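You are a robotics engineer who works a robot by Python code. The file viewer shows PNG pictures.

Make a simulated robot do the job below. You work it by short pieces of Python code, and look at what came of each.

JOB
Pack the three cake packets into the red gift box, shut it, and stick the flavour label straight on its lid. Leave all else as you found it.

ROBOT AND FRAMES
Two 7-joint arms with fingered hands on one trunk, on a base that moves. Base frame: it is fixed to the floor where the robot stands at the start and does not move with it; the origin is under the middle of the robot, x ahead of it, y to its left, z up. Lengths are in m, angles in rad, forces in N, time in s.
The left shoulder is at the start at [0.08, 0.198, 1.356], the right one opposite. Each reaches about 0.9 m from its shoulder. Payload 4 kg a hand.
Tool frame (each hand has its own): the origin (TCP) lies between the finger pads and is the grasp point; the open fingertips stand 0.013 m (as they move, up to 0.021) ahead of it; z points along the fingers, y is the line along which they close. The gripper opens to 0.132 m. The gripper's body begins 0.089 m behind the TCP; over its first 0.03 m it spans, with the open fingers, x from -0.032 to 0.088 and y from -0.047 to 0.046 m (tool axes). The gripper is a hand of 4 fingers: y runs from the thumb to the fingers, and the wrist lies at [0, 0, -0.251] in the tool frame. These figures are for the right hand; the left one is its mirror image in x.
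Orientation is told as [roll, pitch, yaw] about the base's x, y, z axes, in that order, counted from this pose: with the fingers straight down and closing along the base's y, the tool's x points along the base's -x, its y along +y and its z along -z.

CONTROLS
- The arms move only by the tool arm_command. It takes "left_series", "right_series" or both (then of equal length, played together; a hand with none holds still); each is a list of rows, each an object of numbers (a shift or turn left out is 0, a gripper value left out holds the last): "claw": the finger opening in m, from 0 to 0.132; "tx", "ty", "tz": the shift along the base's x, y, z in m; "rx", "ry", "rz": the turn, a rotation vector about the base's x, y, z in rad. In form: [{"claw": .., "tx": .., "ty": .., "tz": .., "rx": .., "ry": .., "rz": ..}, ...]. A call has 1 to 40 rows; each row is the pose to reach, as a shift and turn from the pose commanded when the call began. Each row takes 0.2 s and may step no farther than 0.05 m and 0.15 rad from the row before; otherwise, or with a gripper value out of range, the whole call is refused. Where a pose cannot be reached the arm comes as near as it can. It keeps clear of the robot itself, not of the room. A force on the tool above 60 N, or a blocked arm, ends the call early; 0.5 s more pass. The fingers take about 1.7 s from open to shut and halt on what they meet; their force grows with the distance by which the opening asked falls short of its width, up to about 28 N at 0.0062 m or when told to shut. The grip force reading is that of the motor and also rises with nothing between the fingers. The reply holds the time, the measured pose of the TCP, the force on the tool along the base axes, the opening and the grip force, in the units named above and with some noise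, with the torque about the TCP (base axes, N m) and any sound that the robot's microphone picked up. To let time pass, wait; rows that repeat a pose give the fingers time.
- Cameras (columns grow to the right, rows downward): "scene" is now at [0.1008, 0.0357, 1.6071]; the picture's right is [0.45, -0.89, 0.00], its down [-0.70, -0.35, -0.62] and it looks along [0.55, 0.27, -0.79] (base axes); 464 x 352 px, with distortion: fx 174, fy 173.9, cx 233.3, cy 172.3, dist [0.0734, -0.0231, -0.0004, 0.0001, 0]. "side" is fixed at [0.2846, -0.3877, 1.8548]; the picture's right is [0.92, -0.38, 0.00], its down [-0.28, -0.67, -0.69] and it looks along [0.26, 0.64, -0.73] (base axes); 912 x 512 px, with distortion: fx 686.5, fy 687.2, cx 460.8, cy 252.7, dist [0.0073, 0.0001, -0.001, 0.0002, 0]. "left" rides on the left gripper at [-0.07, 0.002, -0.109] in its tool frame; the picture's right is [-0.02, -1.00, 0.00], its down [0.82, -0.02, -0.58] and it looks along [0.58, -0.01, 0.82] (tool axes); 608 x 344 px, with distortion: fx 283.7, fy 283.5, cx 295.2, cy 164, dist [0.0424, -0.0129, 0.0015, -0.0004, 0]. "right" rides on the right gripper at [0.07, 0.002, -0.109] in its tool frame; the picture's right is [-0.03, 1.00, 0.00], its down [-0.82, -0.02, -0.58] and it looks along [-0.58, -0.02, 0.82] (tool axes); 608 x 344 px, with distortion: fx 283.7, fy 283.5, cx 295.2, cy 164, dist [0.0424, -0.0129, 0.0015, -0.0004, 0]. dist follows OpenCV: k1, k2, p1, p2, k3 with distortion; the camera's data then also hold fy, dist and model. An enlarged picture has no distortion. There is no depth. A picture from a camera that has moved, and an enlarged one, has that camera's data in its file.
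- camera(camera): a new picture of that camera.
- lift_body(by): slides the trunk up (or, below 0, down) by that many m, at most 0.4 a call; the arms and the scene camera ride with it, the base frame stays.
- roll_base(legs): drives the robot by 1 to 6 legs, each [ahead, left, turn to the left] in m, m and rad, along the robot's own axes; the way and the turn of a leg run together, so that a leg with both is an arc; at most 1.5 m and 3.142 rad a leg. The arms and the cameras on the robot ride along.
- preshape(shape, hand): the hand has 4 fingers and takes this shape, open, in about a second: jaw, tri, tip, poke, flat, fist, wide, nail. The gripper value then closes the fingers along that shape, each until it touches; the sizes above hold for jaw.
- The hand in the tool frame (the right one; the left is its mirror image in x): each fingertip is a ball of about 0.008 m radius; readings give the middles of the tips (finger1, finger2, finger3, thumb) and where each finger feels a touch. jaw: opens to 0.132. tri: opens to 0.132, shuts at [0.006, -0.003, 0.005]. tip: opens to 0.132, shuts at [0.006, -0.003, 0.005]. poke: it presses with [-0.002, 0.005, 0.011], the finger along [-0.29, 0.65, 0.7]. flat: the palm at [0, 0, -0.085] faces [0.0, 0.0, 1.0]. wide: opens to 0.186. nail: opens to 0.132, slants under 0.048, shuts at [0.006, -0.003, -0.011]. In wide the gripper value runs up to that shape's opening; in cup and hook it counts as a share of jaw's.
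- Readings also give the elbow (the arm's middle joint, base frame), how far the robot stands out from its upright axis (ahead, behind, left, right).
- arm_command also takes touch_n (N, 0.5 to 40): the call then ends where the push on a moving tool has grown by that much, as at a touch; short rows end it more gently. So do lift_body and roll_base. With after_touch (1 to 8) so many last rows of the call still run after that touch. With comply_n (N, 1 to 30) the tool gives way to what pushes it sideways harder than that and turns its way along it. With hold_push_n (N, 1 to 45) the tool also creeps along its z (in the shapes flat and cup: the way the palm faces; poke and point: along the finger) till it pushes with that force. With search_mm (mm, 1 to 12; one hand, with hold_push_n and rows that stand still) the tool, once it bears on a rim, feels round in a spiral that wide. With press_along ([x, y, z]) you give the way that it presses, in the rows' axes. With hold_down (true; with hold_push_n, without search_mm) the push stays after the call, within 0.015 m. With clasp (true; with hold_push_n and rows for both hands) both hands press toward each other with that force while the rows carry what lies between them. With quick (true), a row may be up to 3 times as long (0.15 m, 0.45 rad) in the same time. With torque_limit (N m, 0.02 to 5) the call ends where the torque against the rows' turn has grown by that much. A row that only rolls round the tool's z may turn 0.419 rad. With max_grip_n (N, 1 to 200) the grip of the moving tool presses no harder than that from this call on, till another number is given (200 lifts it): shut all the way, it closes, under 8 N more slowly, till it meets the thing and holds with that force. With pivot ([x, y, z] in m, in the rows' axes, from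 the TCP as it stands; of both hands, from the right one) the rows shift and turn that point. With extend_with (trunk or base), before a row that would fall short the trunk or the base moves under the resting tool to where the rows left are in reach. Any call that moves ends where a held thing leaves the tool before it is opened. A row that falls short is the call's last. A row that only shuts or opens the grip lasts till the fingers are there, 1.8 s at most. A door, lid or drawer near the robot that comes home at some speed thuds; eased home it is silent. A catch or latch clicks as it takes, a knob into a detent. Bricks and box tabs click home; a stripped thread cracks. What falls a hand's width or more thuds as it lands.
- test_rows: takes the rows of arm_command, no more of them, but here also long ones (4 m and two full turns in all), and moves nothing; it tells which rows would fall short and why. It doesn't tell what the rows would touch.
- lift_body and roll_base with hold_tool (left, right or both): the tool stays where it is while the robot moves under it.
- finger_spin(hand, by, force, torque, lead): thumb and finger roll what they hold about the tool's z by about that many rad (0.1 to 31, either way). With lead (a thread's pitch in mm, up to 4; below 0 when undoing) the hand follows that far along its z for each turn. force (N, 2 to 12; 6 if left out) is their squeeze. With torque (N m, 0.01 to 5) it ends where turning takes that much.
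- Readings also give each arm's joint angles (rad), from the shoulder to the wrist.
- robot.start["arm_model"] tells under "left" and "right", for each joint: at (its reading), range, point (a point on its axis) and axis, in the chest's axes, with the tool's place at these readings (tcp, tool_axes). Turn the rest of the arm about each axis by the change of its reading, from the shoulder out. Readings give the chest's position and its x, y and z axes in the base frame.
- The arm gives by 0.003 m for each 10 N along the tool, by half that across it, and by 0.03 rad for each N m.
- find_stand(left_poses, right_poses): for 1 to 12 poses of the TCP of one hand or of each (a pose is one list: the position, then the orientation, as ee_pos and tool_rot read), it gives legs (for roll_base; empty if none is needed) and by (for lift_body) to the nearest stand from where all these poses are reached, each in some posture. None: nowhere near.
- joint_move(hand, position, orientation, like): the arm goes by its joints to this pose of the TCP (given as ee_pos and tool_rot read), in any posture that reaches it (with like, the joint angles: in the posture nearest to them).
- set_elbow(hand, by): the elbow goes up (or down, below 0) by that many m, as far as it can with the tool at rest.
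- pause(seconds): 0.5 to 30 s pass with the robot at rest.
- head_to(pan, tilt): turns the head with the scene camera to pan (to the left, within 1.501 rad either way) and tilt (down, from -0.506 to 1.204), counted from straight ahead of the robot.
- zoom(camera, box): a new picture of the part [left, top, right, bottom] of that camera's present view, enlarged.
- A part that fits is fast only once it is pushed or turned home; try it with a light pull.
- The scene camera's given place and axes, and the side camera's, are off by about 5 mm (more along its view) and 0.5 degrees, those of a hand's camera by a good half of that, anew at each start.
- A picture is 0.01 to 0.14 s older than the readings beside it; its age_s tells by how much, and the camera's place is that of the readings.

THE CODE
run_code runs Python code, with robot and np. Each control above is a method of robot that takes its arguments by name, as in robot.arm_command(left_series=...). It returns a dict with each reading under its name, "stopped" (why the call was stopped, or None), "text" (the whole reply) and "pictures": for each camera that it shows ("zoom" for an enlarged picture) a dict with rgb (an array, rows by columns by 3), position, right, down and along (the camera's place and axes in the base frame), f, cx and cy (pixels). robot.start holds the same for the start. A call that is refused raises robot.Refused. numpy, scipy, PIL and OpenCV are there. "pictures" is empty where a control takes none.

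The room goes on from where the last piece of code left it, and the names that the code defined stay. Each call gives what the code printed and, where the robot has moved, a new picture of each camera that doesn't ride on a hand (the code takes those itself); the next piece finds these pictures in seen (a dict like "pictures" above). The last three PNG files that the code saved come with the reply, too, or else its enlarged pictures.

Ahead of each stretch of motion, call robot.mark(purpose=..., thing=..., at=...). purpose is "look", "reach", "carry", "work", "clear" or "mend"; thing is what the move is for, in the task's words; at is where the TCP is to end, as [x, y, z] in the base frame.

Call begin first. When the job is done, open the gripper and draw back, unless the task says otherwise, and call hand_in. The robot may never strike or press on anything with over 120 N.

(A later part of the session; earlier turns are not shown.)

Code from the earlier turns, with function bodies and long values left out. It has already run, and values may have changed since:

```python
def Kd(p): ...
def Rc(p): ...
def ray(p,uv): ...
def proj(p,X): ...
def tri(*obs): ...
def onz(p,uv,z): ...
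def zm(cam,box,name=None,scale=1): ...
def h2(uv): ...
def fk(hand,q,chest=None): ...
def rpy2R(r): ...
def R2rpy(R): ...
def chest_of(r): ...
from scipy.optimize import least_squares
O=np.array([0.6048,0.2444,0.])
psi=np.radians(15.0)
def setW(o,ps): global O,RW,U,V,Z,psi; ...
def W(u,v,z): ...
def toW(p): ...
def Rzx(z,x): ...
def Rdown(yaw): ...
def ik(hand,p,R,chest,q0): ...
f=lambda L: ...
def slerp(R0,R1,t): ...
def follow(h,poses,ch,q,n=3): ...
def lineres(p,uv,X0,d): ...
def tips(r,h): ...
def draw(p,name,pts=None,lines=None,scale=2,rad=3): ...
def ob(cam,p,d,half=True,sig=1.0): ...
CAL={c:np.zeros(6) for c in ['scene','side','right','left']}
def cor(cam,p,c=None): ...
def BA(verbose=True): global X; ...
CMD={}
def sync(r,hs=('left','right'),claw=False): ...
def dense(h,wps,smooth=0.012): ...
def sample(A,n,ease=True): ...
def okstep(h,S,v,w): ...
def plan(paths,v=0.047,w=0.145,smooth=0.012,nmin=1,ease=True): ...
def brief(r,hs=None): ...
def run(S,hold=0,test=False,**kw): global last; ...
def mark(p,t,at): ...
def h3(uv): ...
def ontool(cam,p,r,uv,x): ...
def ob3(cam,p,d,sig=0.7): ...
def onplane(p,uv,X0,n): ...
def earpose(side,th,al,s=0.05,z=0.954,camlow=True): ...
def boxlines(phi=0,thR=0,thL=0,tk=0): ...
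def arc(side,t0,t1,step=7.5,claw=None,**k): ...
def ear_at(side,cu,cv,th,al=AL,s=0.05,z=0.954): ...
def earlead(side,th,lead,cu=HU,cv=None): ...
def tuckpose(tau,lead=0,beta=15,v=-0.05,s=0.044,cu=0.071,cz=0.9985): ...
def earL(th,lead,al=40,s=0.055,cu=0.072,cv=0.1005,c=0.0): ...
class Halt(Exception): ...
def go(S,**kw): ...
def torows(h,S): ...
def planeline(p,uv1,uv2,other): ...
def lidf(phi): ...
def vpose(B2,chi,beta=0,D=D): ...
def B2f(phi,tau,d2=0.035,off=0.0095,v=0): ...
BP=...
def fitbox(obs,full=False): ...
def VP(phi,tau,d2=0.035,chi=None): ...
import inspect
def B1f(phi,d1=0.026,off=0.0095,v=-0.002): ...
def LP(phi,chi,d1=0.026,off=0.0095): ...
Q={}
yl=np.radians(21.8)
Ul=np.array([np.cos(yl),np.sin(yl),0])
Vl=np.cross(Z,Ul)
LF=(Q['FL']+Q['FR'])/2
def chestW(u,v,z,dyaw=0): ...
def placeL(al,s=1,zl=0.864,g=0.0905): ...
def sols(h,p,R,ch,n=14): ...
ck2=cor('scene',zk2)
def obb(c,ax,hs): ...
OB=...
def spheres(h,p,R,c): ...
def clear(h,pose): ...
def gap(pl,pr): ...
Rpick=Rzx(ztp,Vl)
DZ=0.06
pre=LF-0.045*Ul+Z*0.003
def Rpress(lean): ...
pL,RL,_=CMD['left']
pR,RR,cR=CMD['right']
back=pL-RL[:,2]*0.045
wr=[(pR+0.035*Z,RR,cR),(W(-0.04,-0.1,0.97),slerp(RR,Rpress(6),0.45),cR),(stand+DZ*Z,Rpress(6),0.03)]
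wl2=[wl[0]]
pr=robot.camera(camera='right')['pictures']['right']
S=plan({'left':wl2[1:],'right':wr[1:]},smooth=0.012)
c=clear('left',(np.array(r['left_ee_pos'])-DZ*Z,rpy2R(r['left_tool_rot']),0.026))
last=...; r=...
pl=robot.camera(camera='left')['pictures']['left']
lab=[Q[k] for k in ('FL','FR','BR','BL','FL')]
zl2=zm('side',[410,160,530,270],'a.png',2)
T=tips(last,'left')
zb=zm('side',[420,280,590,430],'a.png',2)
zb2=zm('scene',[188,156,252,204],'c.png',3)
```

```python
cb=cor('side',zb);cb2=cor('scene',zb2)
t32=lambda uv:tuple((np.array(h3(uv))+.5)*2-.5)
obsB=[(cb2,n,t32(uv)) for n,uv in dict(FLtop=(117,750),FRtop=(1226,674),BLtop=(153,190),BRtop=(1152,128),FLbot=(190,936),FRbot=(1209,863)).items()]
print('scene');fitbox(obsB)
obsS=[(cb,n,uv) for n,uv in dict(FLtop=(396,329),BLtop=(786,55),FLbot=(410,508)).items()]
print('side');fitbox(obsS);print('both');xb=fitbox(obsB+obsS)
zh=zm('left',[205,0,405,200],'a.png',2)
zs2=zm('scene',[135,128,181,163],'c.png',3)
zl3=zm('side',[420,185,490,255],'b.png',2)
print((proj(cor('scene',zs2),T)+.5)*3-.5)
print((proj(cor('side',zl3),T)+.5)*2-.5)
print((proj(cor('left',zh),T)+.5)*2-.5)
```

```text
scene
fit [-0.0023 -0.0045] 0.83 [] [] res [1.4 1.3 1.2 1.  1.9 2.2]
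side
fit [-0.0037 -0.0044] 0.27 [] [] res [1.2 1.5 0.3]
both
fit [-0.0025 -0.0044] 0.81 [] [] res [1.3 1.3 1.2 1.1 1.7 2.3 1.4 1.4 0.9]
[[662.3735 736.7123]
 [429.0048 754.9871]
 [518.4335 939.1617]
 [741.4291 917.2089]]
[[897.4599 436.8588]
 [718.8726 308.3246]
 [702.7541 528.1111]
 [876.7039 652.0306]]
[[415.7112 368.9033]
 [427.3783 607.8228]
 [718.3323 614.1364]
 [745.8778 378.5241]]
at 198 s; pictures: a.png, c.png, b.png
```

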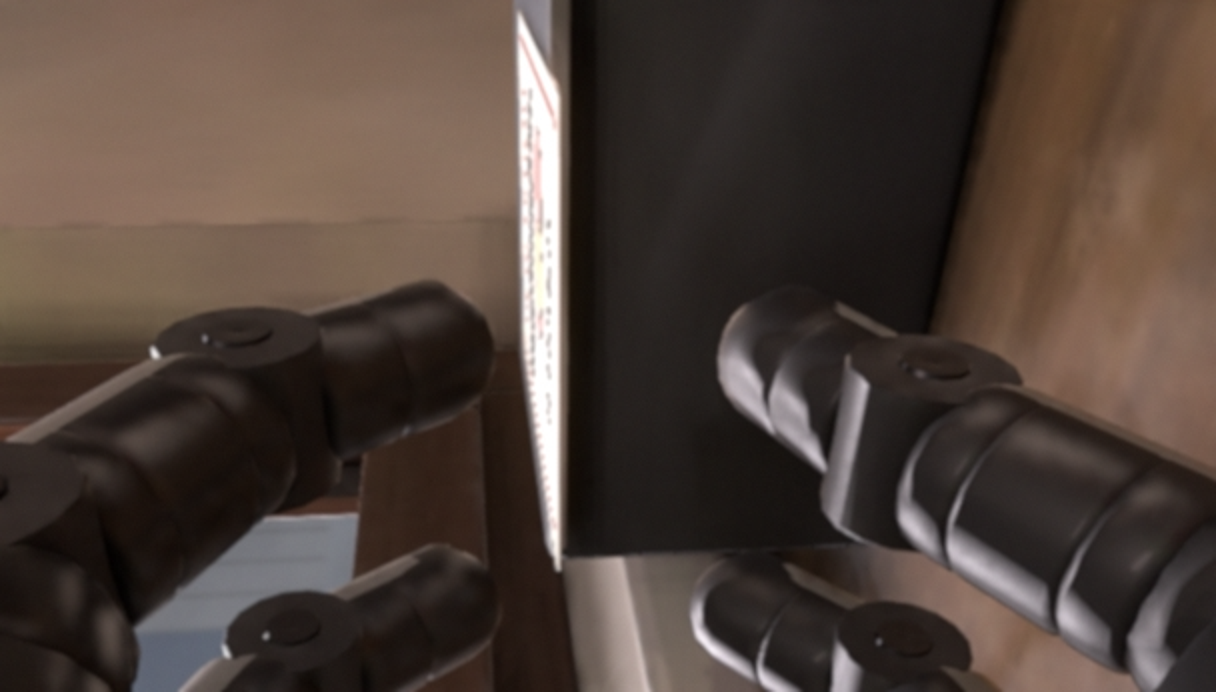

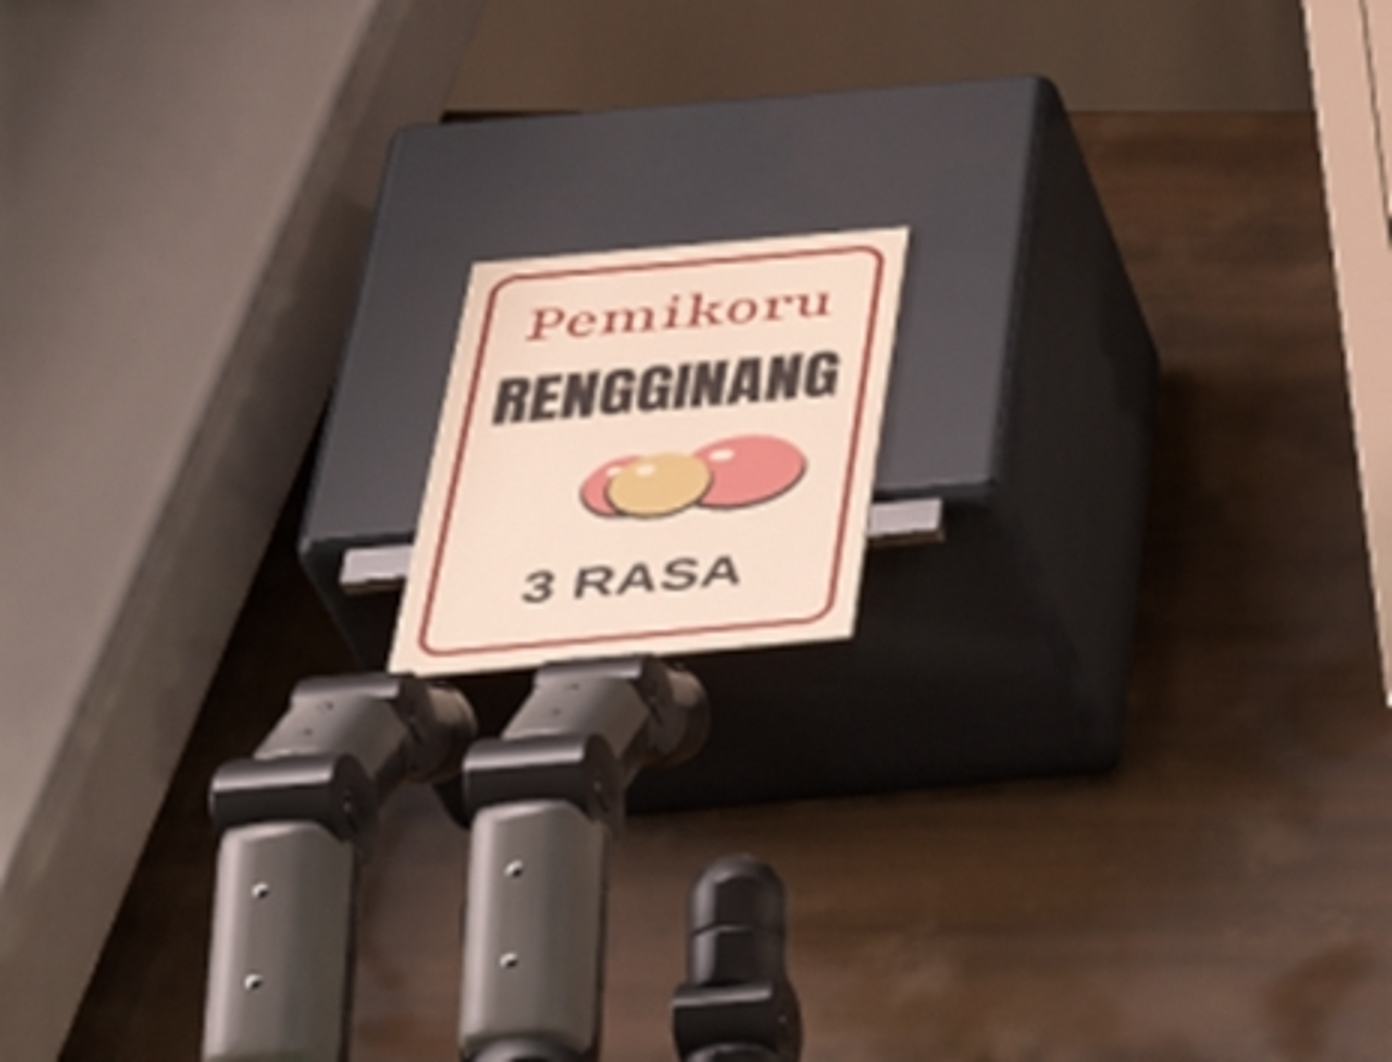

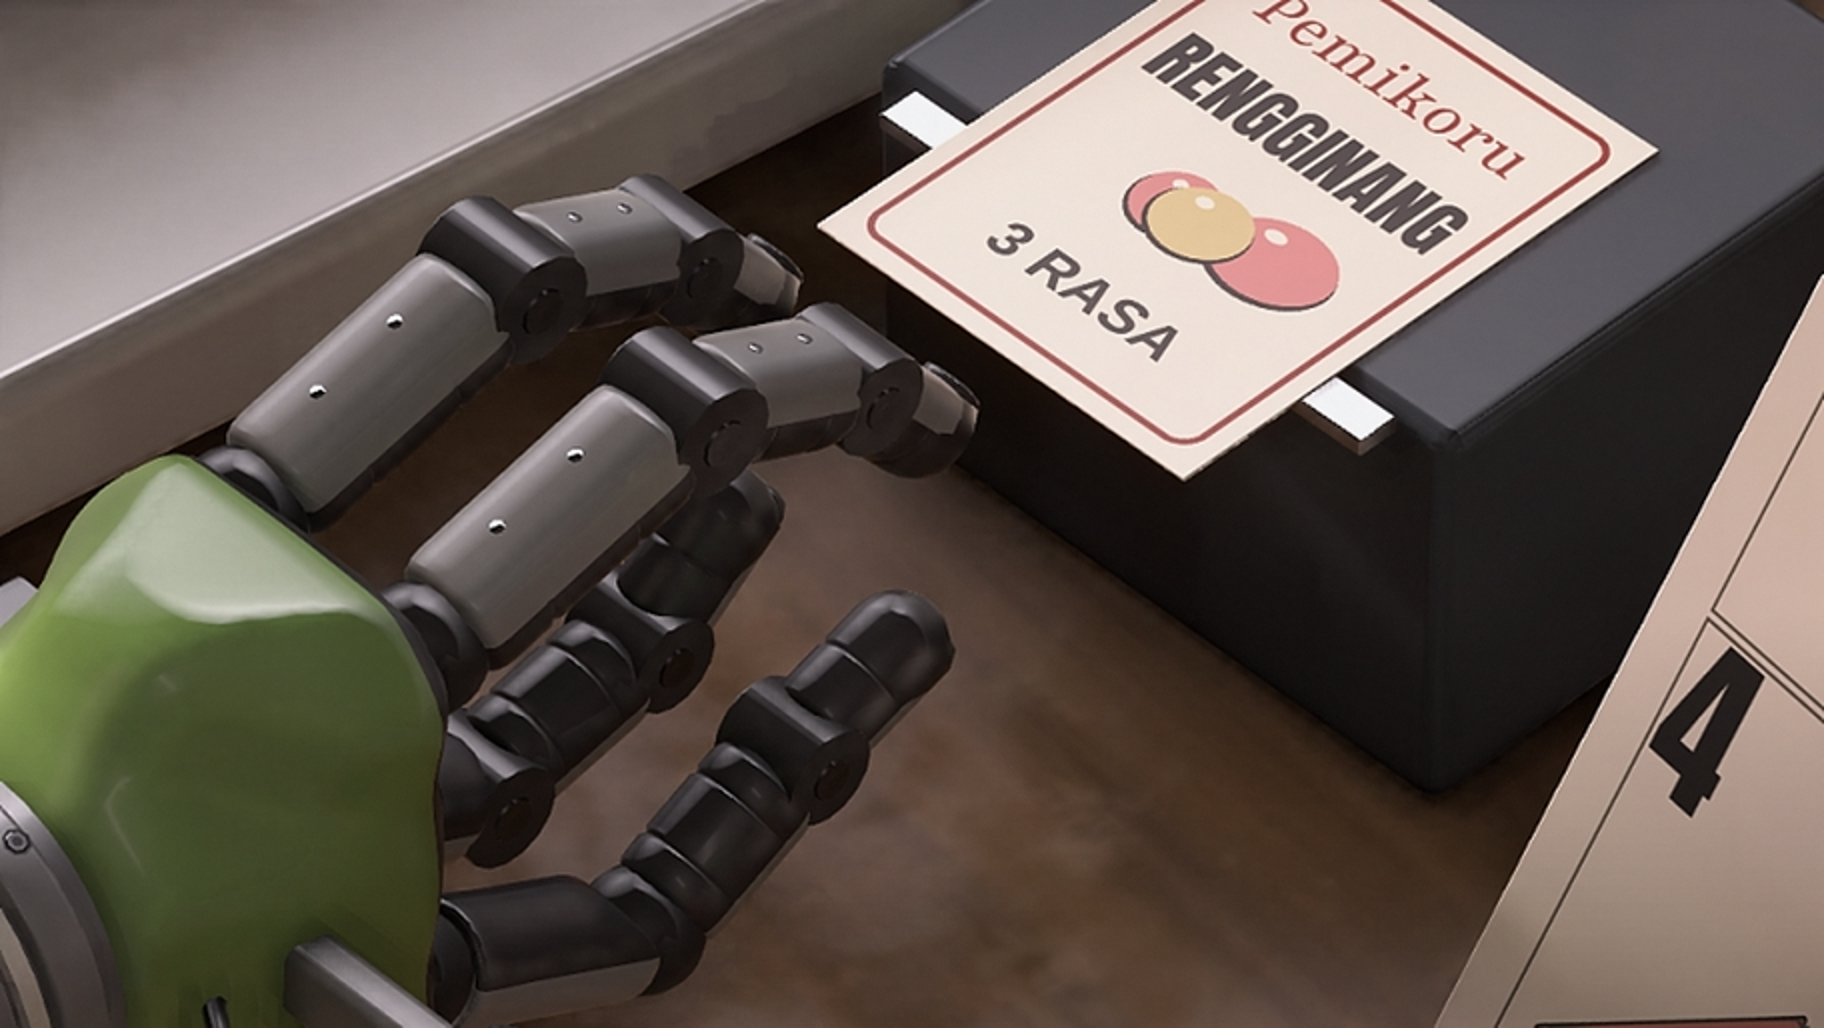

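```python
LL,LW=0.1007,0.077
LC={'FL':(-LL/2,LW/2),'FR':(-LL/2,-LW/2),'BR':(LL/2,-LW/2),'BL':(LL/2,LW/2)}
ob_=[('scene',zs2,h3,{0:(658,718),1:(425,730),3:(737,903),'FL':(388,673),'FR':(852,636),'BR':(909,226),'BL':(472,263)}),
 ('side',zl3,h2,{0:(921,420),1:(745,290),3:(897,646),2:(727,522),'FL':(818,226),'FR':(1185,479),'BR':(1659,151)}),
 ('left',zh,h2,{0:(428,350),1:(443,600),2:(745,609),3:(783,351),'FR':(560,92),'FL':(559,570),'BR':(519,12)})]
def f(x,pr=False):
    res=[];ul=np.array([np.cos(x[3]),np.sin(x[3]),0]);vl=np.cross(Z,ul)
    for i,(cam,p,hh,o) in enumerate(ob_):
        dc=x[4+6*i:10+6*i];q=cor(cam,p,CAL[cam]+dc)
        for k,uv in o.items():
            P=T[k] if isinstance(k,int) else x[:3]+ul*LC[k][0]+vl*LC[k][1]
            a,v=ray(q,hh(uv));e=np.cross(P-a,v)*1000;res+=list(e/(0.8 if isinstance(k,int) else 0.3))
            if pr: print(cam,k,np.linalg.norm(e).round(2),end='; ')
        res+=list(dc[:3]/0.003)+list(dc[3:]/(0.005 if cam=='left' else 0.002))
    return np.array(res)
x0=np.r_[LF+Ul*LL/2,yl,np.zeros(18)];s=least_squares(f,x0,x_scale=0.001);f(s.x,True)
print();d=s.x[:3]-x0[:3];print('label shift',d@Ul,d@Vl,d[2],np.degrees(s.x[3]),s.x[4:].reshape(3,6))
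```

```text
scene 0 0.27; scene 1 0.85; scene 3 0.96; scene FL 0.81; scene FR 0.22; scene BR 0.34; scene BL 0.18; side 0 0.89; side 1 1.29; side 3 0.83; side 2 0.89; side FL 0.46; side FR 0.37; side BR 0.48; left 0 0.45; left 1 0.28; left 2 0.48; left 3 0.88; left FR 0.25; left FL 0.07; left BR 0.09; 
label shift -0.006634834893053131 -0.002372676359095361 0.0042187071167688606 21.919640685523323 [[ 0.0024  0.0035 -0.0049  0.0003  0.0003 -0.0014]
 [-0.0018  0.0018 -0.0048  0.     -0.0008 -0.0003]
 [-0.0023  0.0016  0.0059  0.0012 -0.0031  0.002 ]]
at 198 s; pictures: none, as the robot has not moved
```

```python
sL=s.x.copy();CALloc={c:CAL[c]+sL[4+6*i:10+6*i] for i,c in enumerate(('scene','side','left'))}
LF2=sL[:3]-Ul*LL/2
pick=LF2+0.0065*Ul+0.0005*Z
mark('reach','flavour label',pick)
S=plan({'left':[(pick-0.02*Ul,Rpick,0.024),(pick,Rpick,0.018)]},v=0.012,smooth=0.004)
r=go(S)
T=tips(r,'left');print(r['left_fingertips'])
zh=zm('left',[205,0,405,200],'a.png',2)
zl3=zm('side',[425,175,495,245],'b.png',2)
lab2=[sL[:3]+Ul*LC[k][0]+Vl*LC[k][1] for k in ('FL','FR','BR','BL','FL')]
draw(cor('left',zh,CALloc['left']),'a.png',pts=T,lines=[lab2],rad=60)
```

```text
t 199.5 stopped: None
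left W [0.1833 0.3111 0.8566] err [-0.0009 -0.0002  0.0019] 0.01 F [ 0.  -0.2  0. ] T [ 0.03  0.   -0.01] w 0.0175 g 0.1 q [ 0.42  0.05  0.56  0.75  1.97 -0.36 -1.84]
  > left joints allow a turn about the tool's z of: [1.396, -5.411]
  > stops so far: 2
[[-0.0177, 0.0182, 0.0048], [0.0184, 0.0174, 0.0056], [0.0178, -0.0166, 0.0051], [-0.0177, -0.0163, 0.0047]]
at 199 s; pictures: scene, side, b.png, a.png
```

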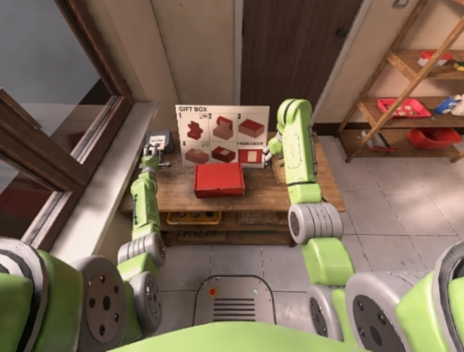

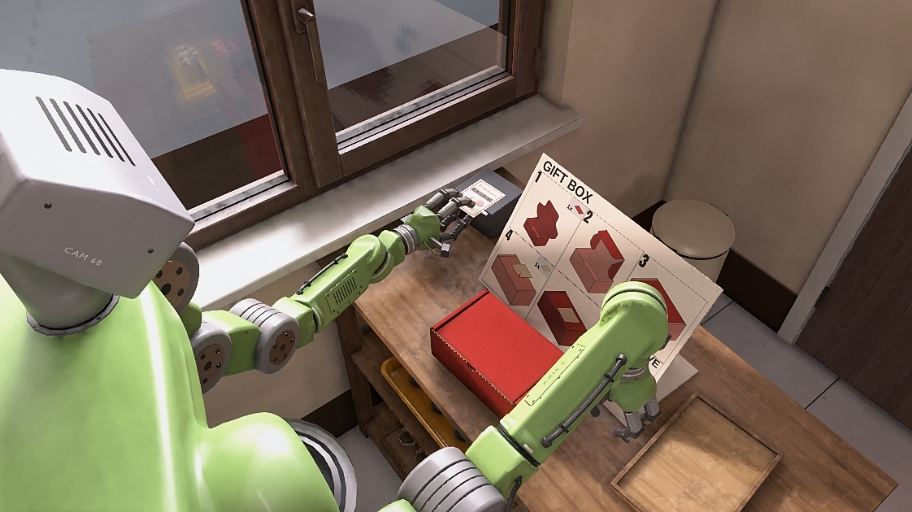

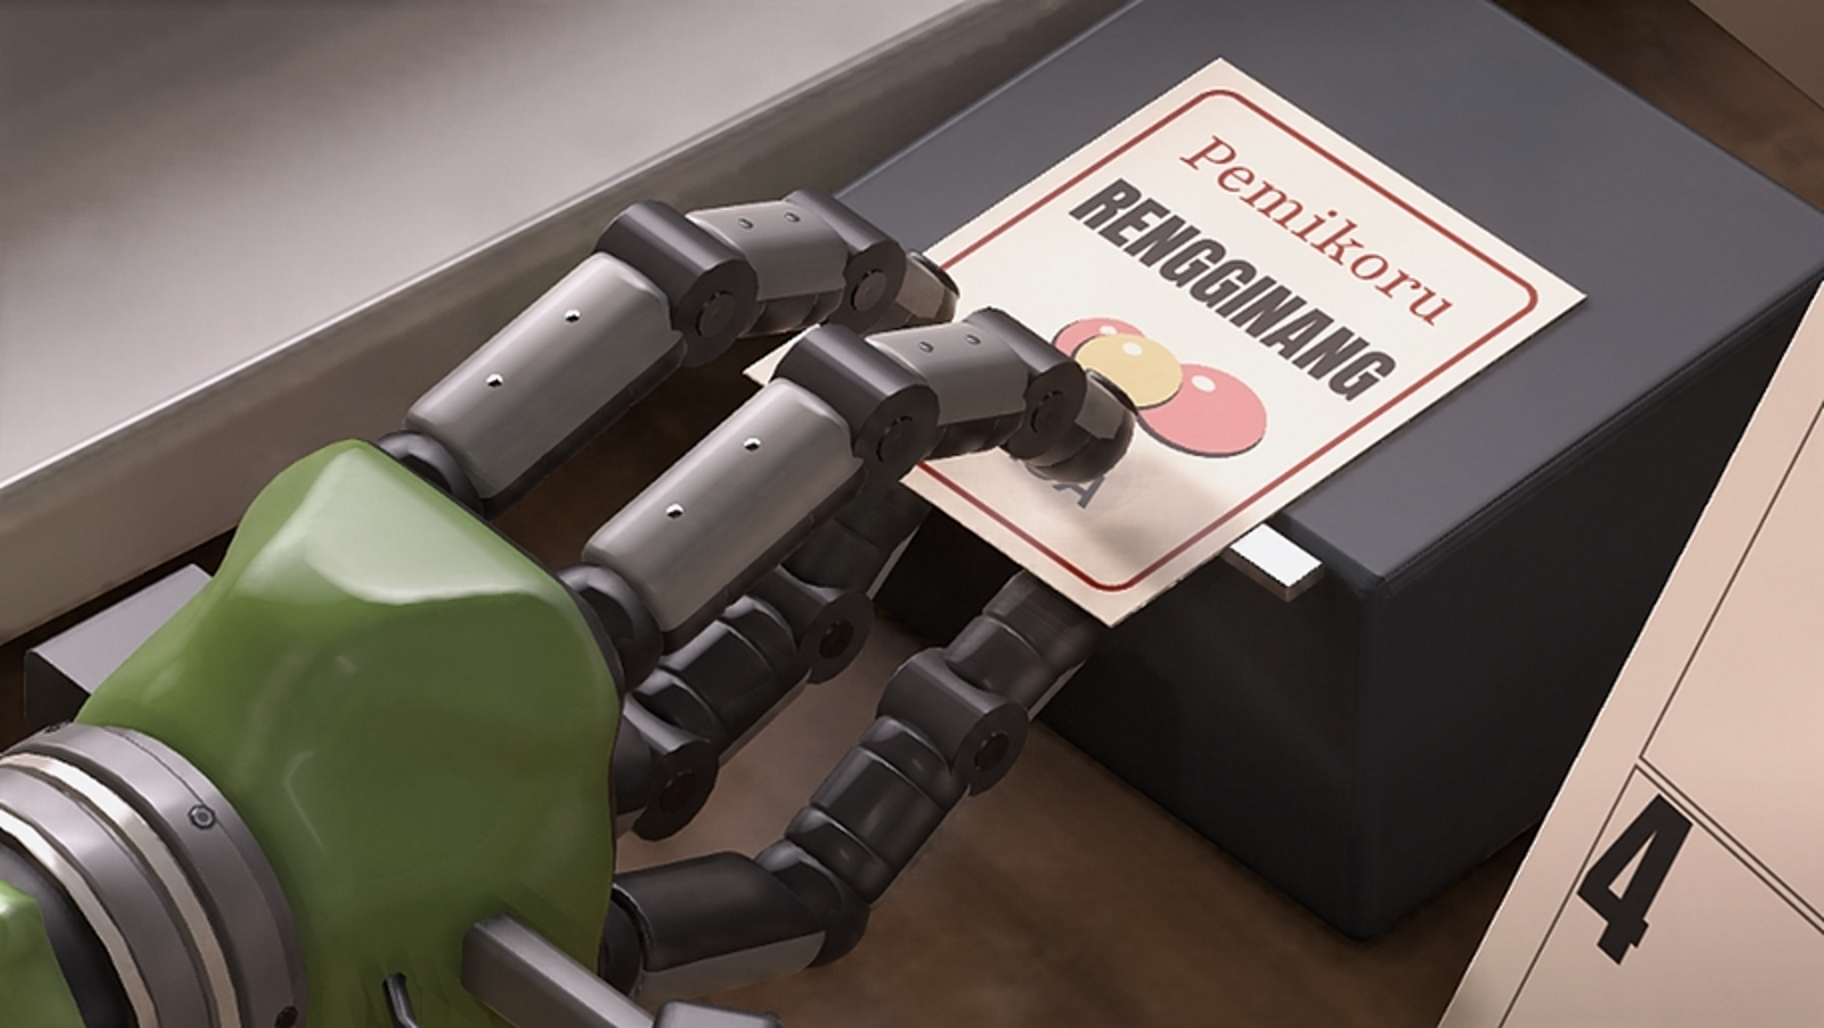

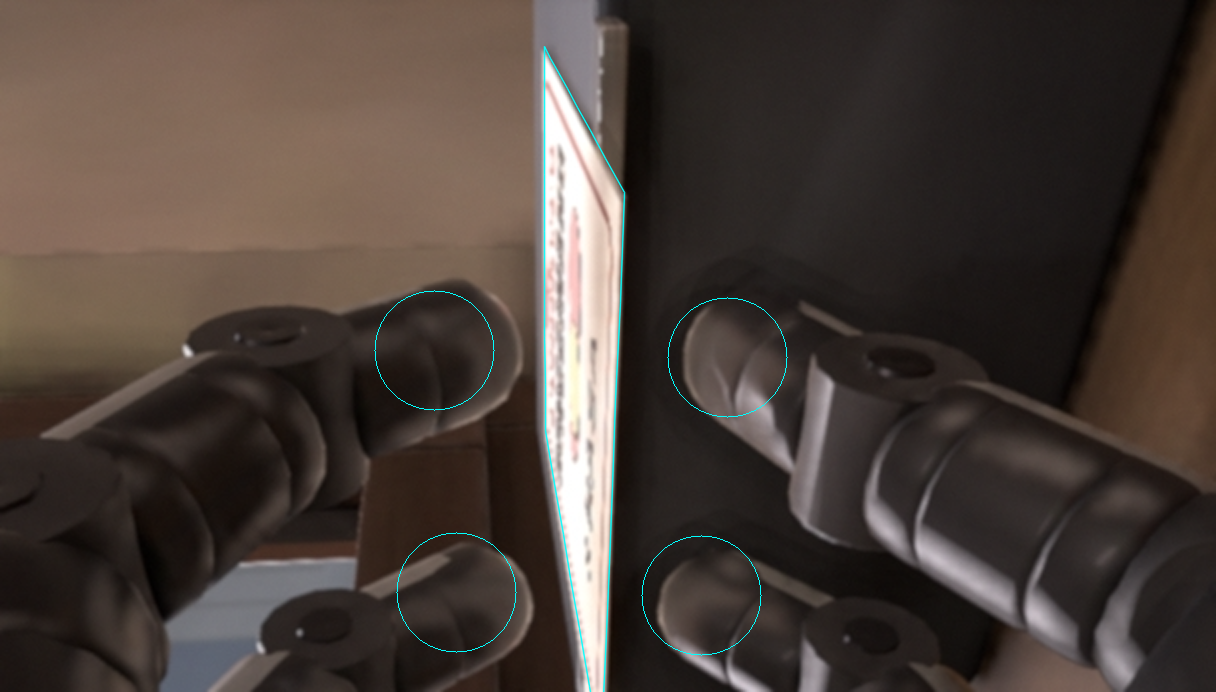

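```python
mark('reach','flavour label',pick)
r=go({'left':[(pick,Rpick,0.0)]},max_grip_n=12)
print(r['left_fingertips'])
zh=zm('left',[205,0,405,200],'a.png',2)
zl3=zm('side',[425,175,495,245],'b.png',1)
```

```text
t 201.0 stopped: None
left W [0.1845 0.3112 0.8559] err [0.0002 0.0003 0.0012] 0.01 F [ 3.1  0.8 -0.5] T [ 0.03 -0.05  0.04] w 0.0001 g 11.8 q [ 0.42  0.05  0.56  0.75  1.97 -0.36 -1.85]
  > left_mean force: [0.33, 0.08, 0.22]
  > left_touch: [[-0.0183, -0.0002, 0.0051], [0.0184, -0.0007, 0.0051], [0.0179, -0.0005, 0.0045], [-0.0181, 0.0001, 0.0042]]
  > right_mean force: [-0.09, 0.08, -0.05]
  > left joints allow a turn about the tool's z of: [1.396, -5.411]
  > stops so far: 2
[[-0.0182, 0.0048, 0.0055], [0.0177, 0.005, 0.0053], [0.018, -0.0061, 0.0036], [-0.0177, -0.0063, 0.0039]]
at 201 s; pictures: scene, side, a.png, b.png
```

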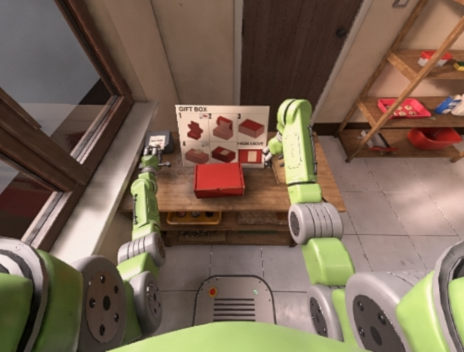

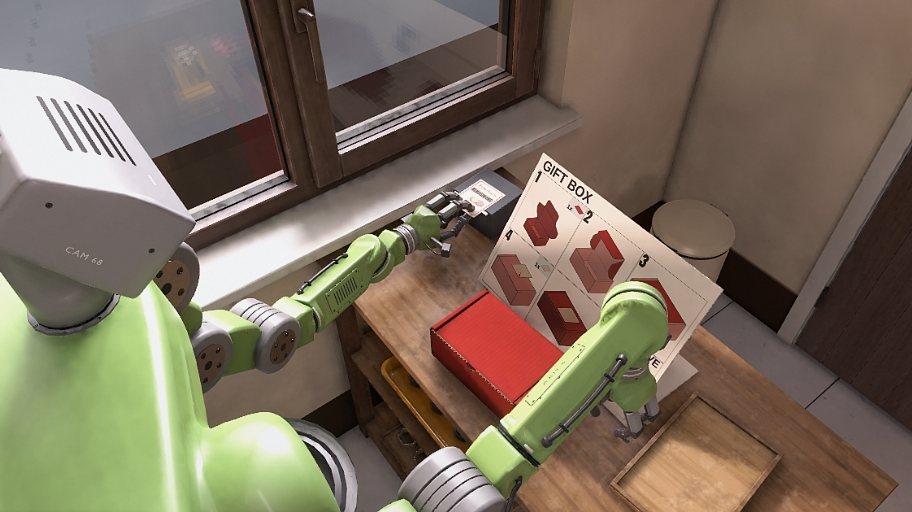

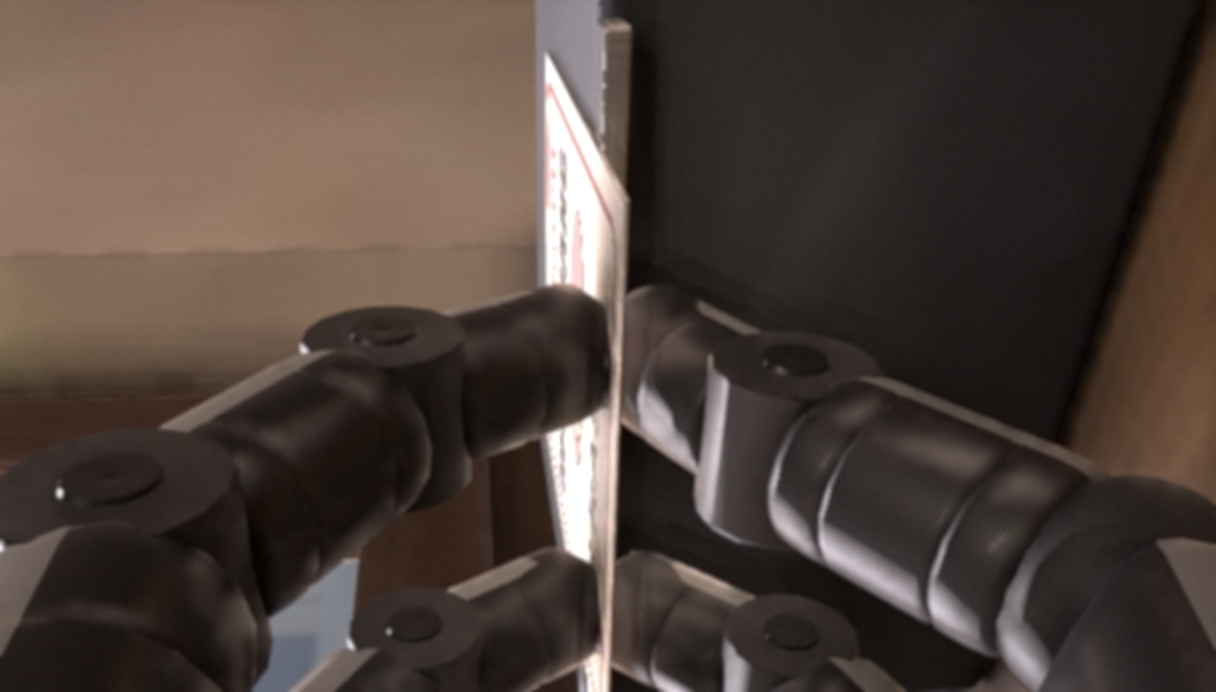

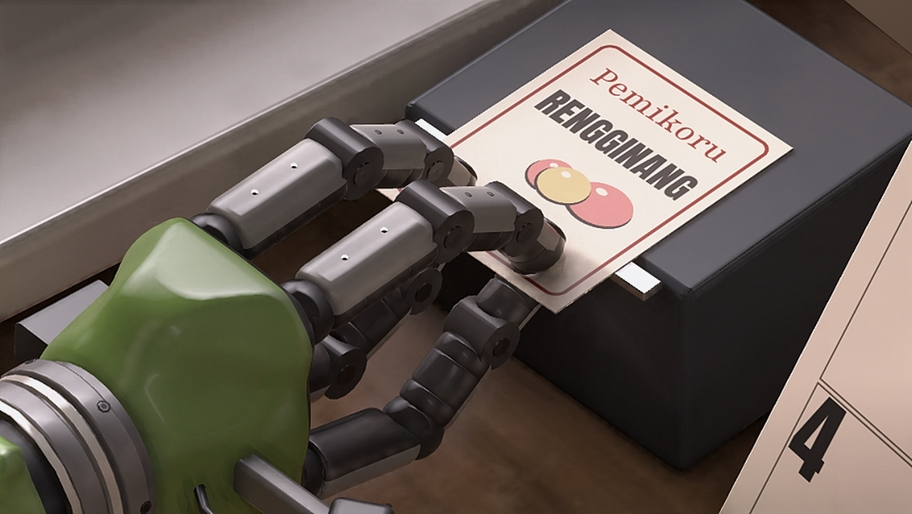

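```python
off1=pick-0.025*Ul+0.022*Z
mark('carry','flavour label',off1)
S=plan({'left':[(pick-0.008*Ul+0.006*Z,Rpick,0.0),(off1,Rpick,0.0)]},v=0.006,smooth=0.003)
r=run(S,touch_n=8)
print(r['left_fingertips'])
zh=zm('left',[205,0,405,200],'a.png',2)
zl3=zm('side',[420,165,505,250],'b.png',2)
zs2=zm('scene',[130,125,181,163],'c.png',3)
```

```text
t 202.9 stopped: None
left W [0.1602 0.3083 0.8768] err [ 0.0013 -0.0009  0.0001] 0.01 F [ 0.9 -0.6  0.6] T [ 0.02 -0.02 -0.03] w 0.0001 g 12.5 q [ 0.43 -0.14  0.8   0.76  1.81 -0.36 -1.67]
  > left_touch: [[-0.018, 0.0001, 0.0051], [0.0184, 0.0001, 0.0053], [0.0179, -0.0008, 0.0041], [-0.0185, -0.0008, 0.0042]]
  > left joints allow a turn about the tool's z of: [1.745, -5.236]
  > stops so far: 2
[[-0.0182, 0.0048, 0.0055], [0.0177, 0.005, 0.0053], [0.018, -0.0061, 0.0036], [-0.0181, -0.0059, 0.0051]]
at 203 s; pictures: scene, side, a.png, b.png, c.png
```

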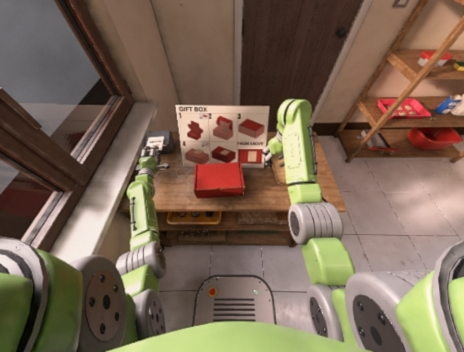

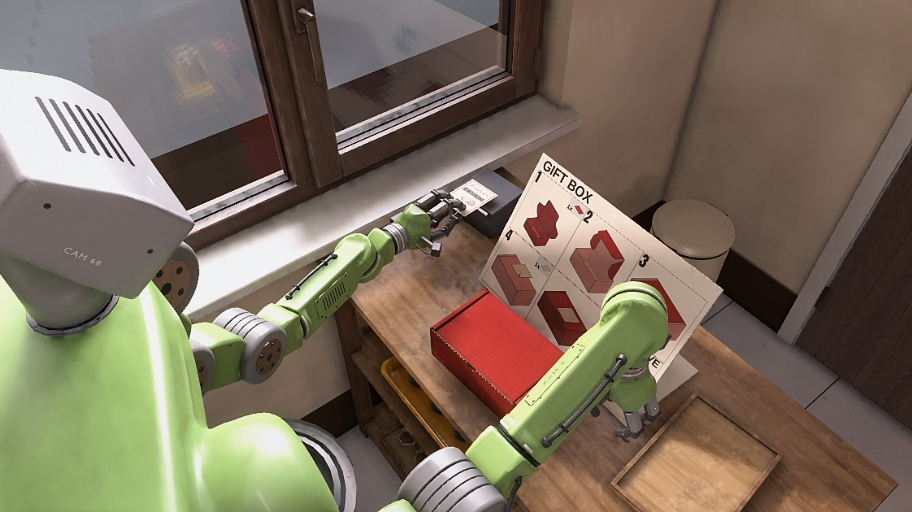

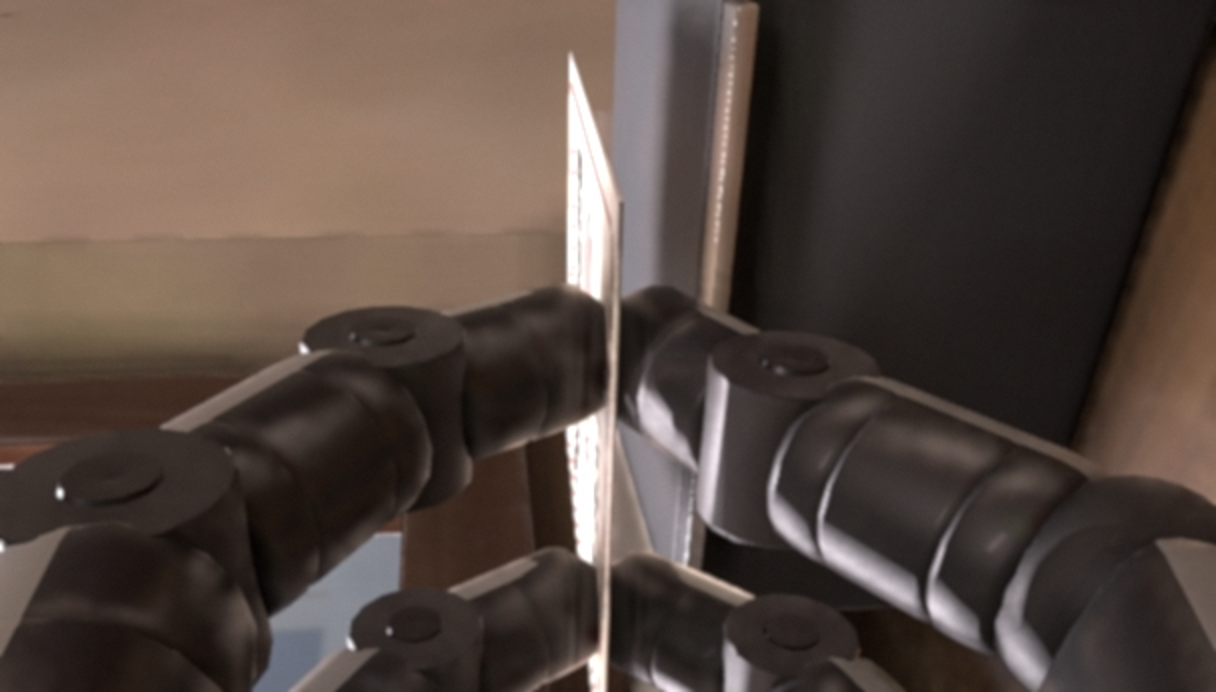

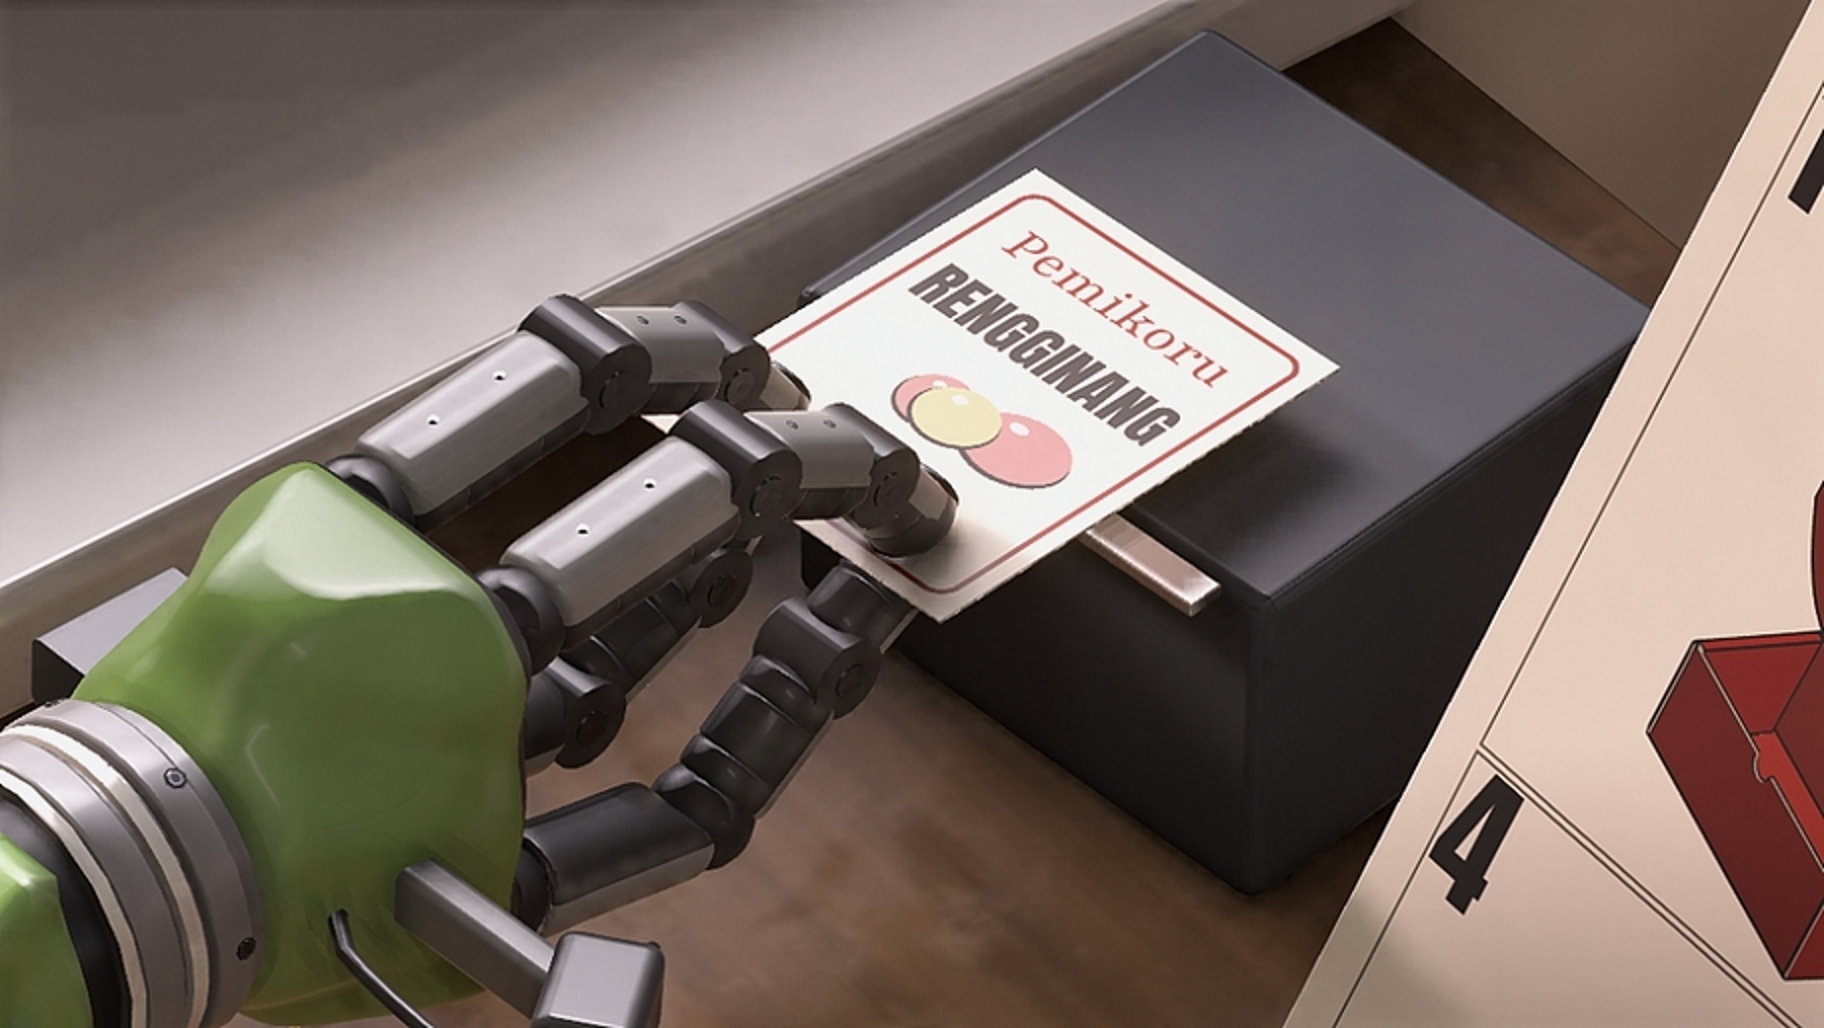

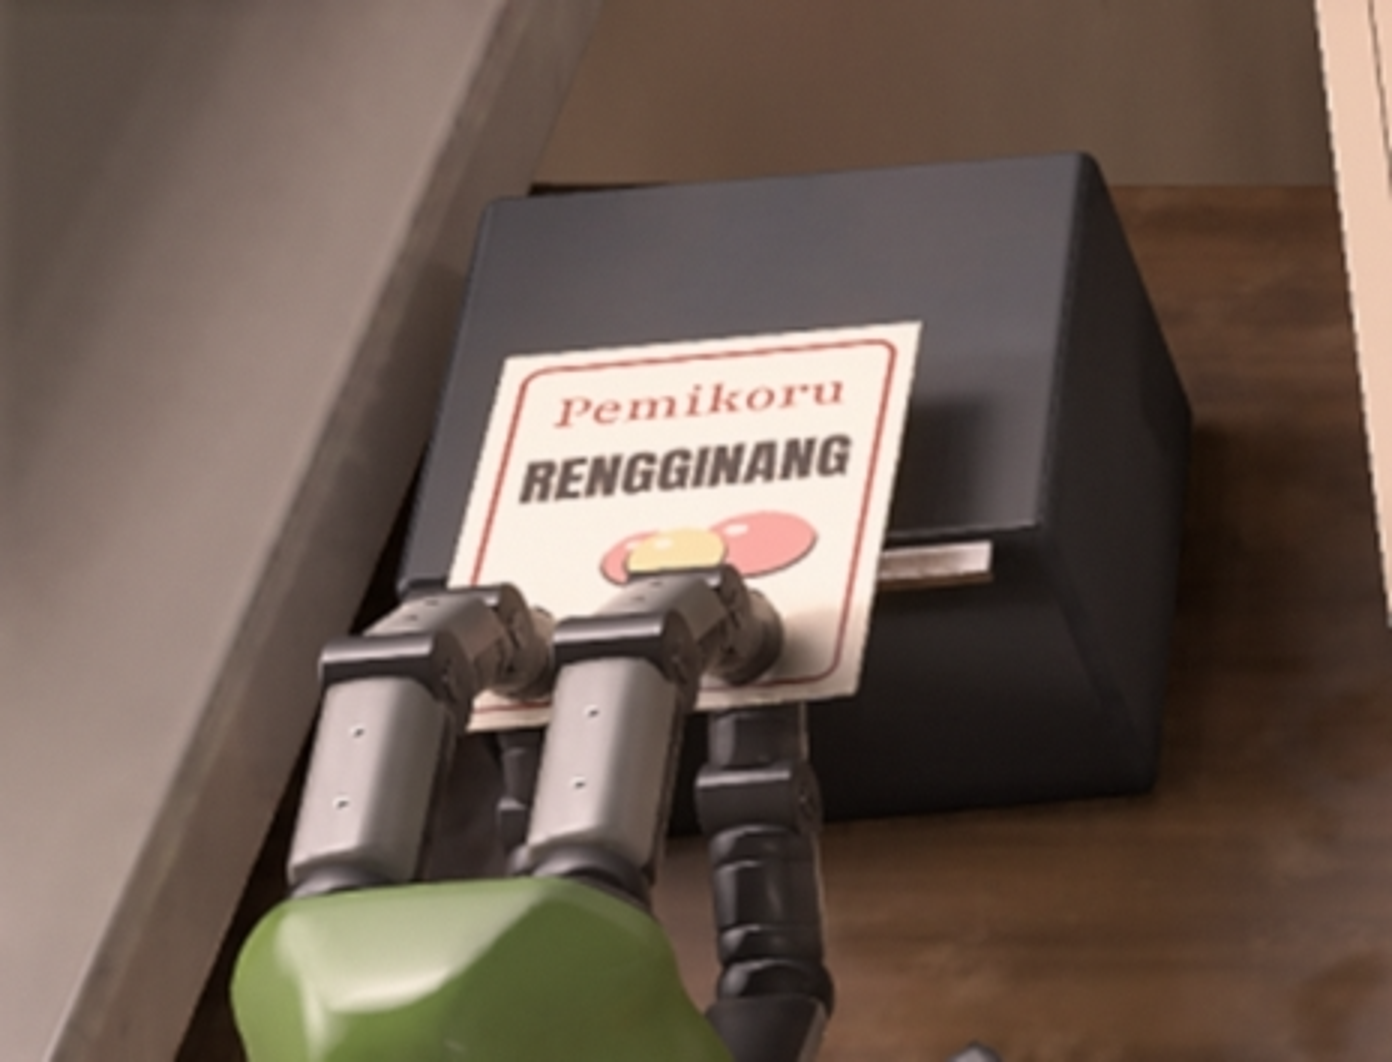

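```python
O_prev,psi_prev=O.copy(),psi
setW(W(xb[0],xb[1],0),psi+xb[2]);print(O,np.degrees(psi))
OB['box']=obb(W(0,0,0.823),[U,V,Z],[.069,.1087,.0415])
def RL_(pitch,yaw=0):
    a=np.radians(pitch);y=np.radians(yaw);u=np.cos(y)*U+np.sin(y)*V;return Rzx(np.cos(a)*u-np.sin(a)*Z,np.cross(Z,u))
FAR=np.array([0,0.005,0.0947])
VT=-0.0202
Rpl=RL_(24.5)
hover=W(0.0503,VT,0.8635+0.014)-Rpl@FAR;print(toW(hover))
wc=[(W(0.105,0.29,0.915),RL_(15,2),0.0),(W(0.055,0.22,0.935),RL_(23,1),0.0),(W(0.02,0.12,0.938),RL_(24.5),0.0),(W(-0.02,0.02,0.928),Rpl,0.0),(hover,Rpl,0.0)]
S=plan({'left':wc},v=0.022,w=0.06,smooth=0.02)
ch=chest_of(last);qL=np.array(last['left_joint angles'])
F=follow('left',[a[:2] for a in S['left']],ch,qL,n=2)
def labclear(p,R):
    P=p+np.array([[x,0.005*z/0.095,z] for x in(-.039,0,.039) for z in(-.006,.045,.095)])@R.T;o={}
    for k,(c,ax,hs) in OB.items():
        d=np.abs((P-c)@ax.T)-hs;o[k]=round(float((np.linalg.norm(np.maximum(d,0),axis=1)+np.minimum(d.max(1),0)).min()),3)
    return min(o.items(),key=lambda x:x[1])
for a,f_ in zip(S['left'],F): print(toW(a[0]).round(3),f_[0].round(2),round(f_[2],2),min(clear('left',a).items(),key=lambda x:x[1]),labclear(*a[:2]),gap(a,CMD['right']))
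run(S,test=True)
```

```text
[0.6204 0.2484 0.    ] 19.21074225815063
[-0.0379 -0.0202  0.9122]
[0.158 0.309 0.882] [ 0.43 -0.22  0.92  0.71  1.73 -0.35 -1.59] 0.0 ('table', 0.054) ('disp', 0.025) 0.408
[0.141 0.303 0.893] [ 0.43 -0.37  1.17  0.62  1.57 -0.36 -1.44] 0.0 ('table', 0.067) ('disp', 0.031) 0.399
[0.124 0.296 0.903] [ 0.43 -0.52  1.39  0.54  1.45 -0.36 -1.32] 0.0 ('table', 0.079) ('disp', 0.038) 0.39
[0.109 0.287 0.912] [ 0.42 -0.65  1.59  0.48  1.35 -0.36 -1.23] 0.0 ('table', 0.09) ('disp', 0.048) 0.38
[0.095 0.275 0.919] [ 0.4  -0.76  1.64  0.57  1.11 -0.38 -0.98] 0.0 ('table', 0.099) ('card', 0.059) 0.366
[0.083 0.259 0.924] [ 0.37 -0.84  1.64  0.71  0.88 -0.41 -0.72] 0.0 ('box', 0.1) ('card', 0.044) 0.35
[0.072 0.243 0.928] [ 0.33 -0.92  1.64  0.82  0.69 -0.46 -0.51] 0.0 ('box', 0.097) ('card', 0.033) 0.334
[0.061 0.226 0.932] [ 0.28 -0.98  1.64  0.92  0.55 -0.5  -0.33] 0.0 ('box', 0.095) ('card', 0.033) 0.318
[0.052 0.208 0.935] [ 0.23 -1.03  1.64  0.99  0.42 -0.52 -0.18] 0.0 ('box', 0.083) ('card', 0.04) 0.301
[0.044 0.189 0.936] [ 0.17 -1.08  1.64  1.04  0.29 -0.52 -0.04] 0.0 ('box', 0.068) ('card', 0.045) 0.282
[0.037 0.169 0.937] [ 0.1  -1.11  1.64  1.08  0.16 -0.52  0.11] 0.0 ('box', 0.055) ('card', 0.05) 0.264
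[0.03  0.149 0.937] [ 0.03 -1.13  1.62  1.14  0.02 -0.54  0.26] 0.0 ('box', 0.046) ('card', 0.054) 0.246
[0.023 0.129 0.937] [-0.04 -1.13  1.58  1.19 -0.09 -0.58  0.42] 0.0 ('box', 0.042) ('box', 0.056) 0.228
[0.016 0.11  0.937] [-0.12 -1.13  1.55  1.23 -0.21 -0.62  0.56] 0.0 ('box', 0.042) ('box', 0.051) 0.211
[0.008 0.091 0.935] [-0.2  -1.13  1.52  1.26 -0.31 -0.67  0.71] 0.0 ('box', 0.04) ('box', 0.045) 0.195
[0.001 0.072 0.933] [-0.28 -1.11  1.49  1.28 -0.4  -0.72  0.84] 0.0 ('box', 0.038) ('box', 0.039) 0.179
[-0.007  0.053  0.931] [-0.36 -1.09  1.47  1.29 -0.47 -0.78  0.96] 0.0 ('box', 0.036) ('box', 0.034) 0.164
[-0.015  0.034  0.929] [-0.44 -1.07  1.44  1.29 -0.53 -0.85  1.07] 0.0 ('box', 0.034) ('box', 0.03) 0.151
[-0.022  0.015  0.925] [-0.52 -1.04  1.42  1.28 -0.58 -0.91  1.17] 0.0 ('box', 0.03) ('box', 0.025) 0.14
[-0.03  -0.003  0.919] [-0.59 -1.01  1.4   1.26 -0.62 -0.97  1.26] 0.0 ('box', 0.027) ('box', 0.02) 0.131
[-0.035 -0.014  0.914] [-0.64 -0.99  1.39  1.25 -0.64 -1.01  1.32] 0.0 ('box', 0.024) ('box', 0.015) 0.126
[-0.038 -0.02   0.912] [-0.66 -0.97  1.38  1.24 -0.65 -1.03  1.35] 0.0 ('box', 0.022) ('box', 0.013) 0.124
22 rows; every row is in reach
left fingertips at the last pose, as now bent (base frame): [[0.604, 0.202, 0.916], [0.592, 0.236, 0.916], [0.587, 0.234, 0.906], [0.599, 0.2, 0.906]]
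at 203 s; pictures: scene, side
```

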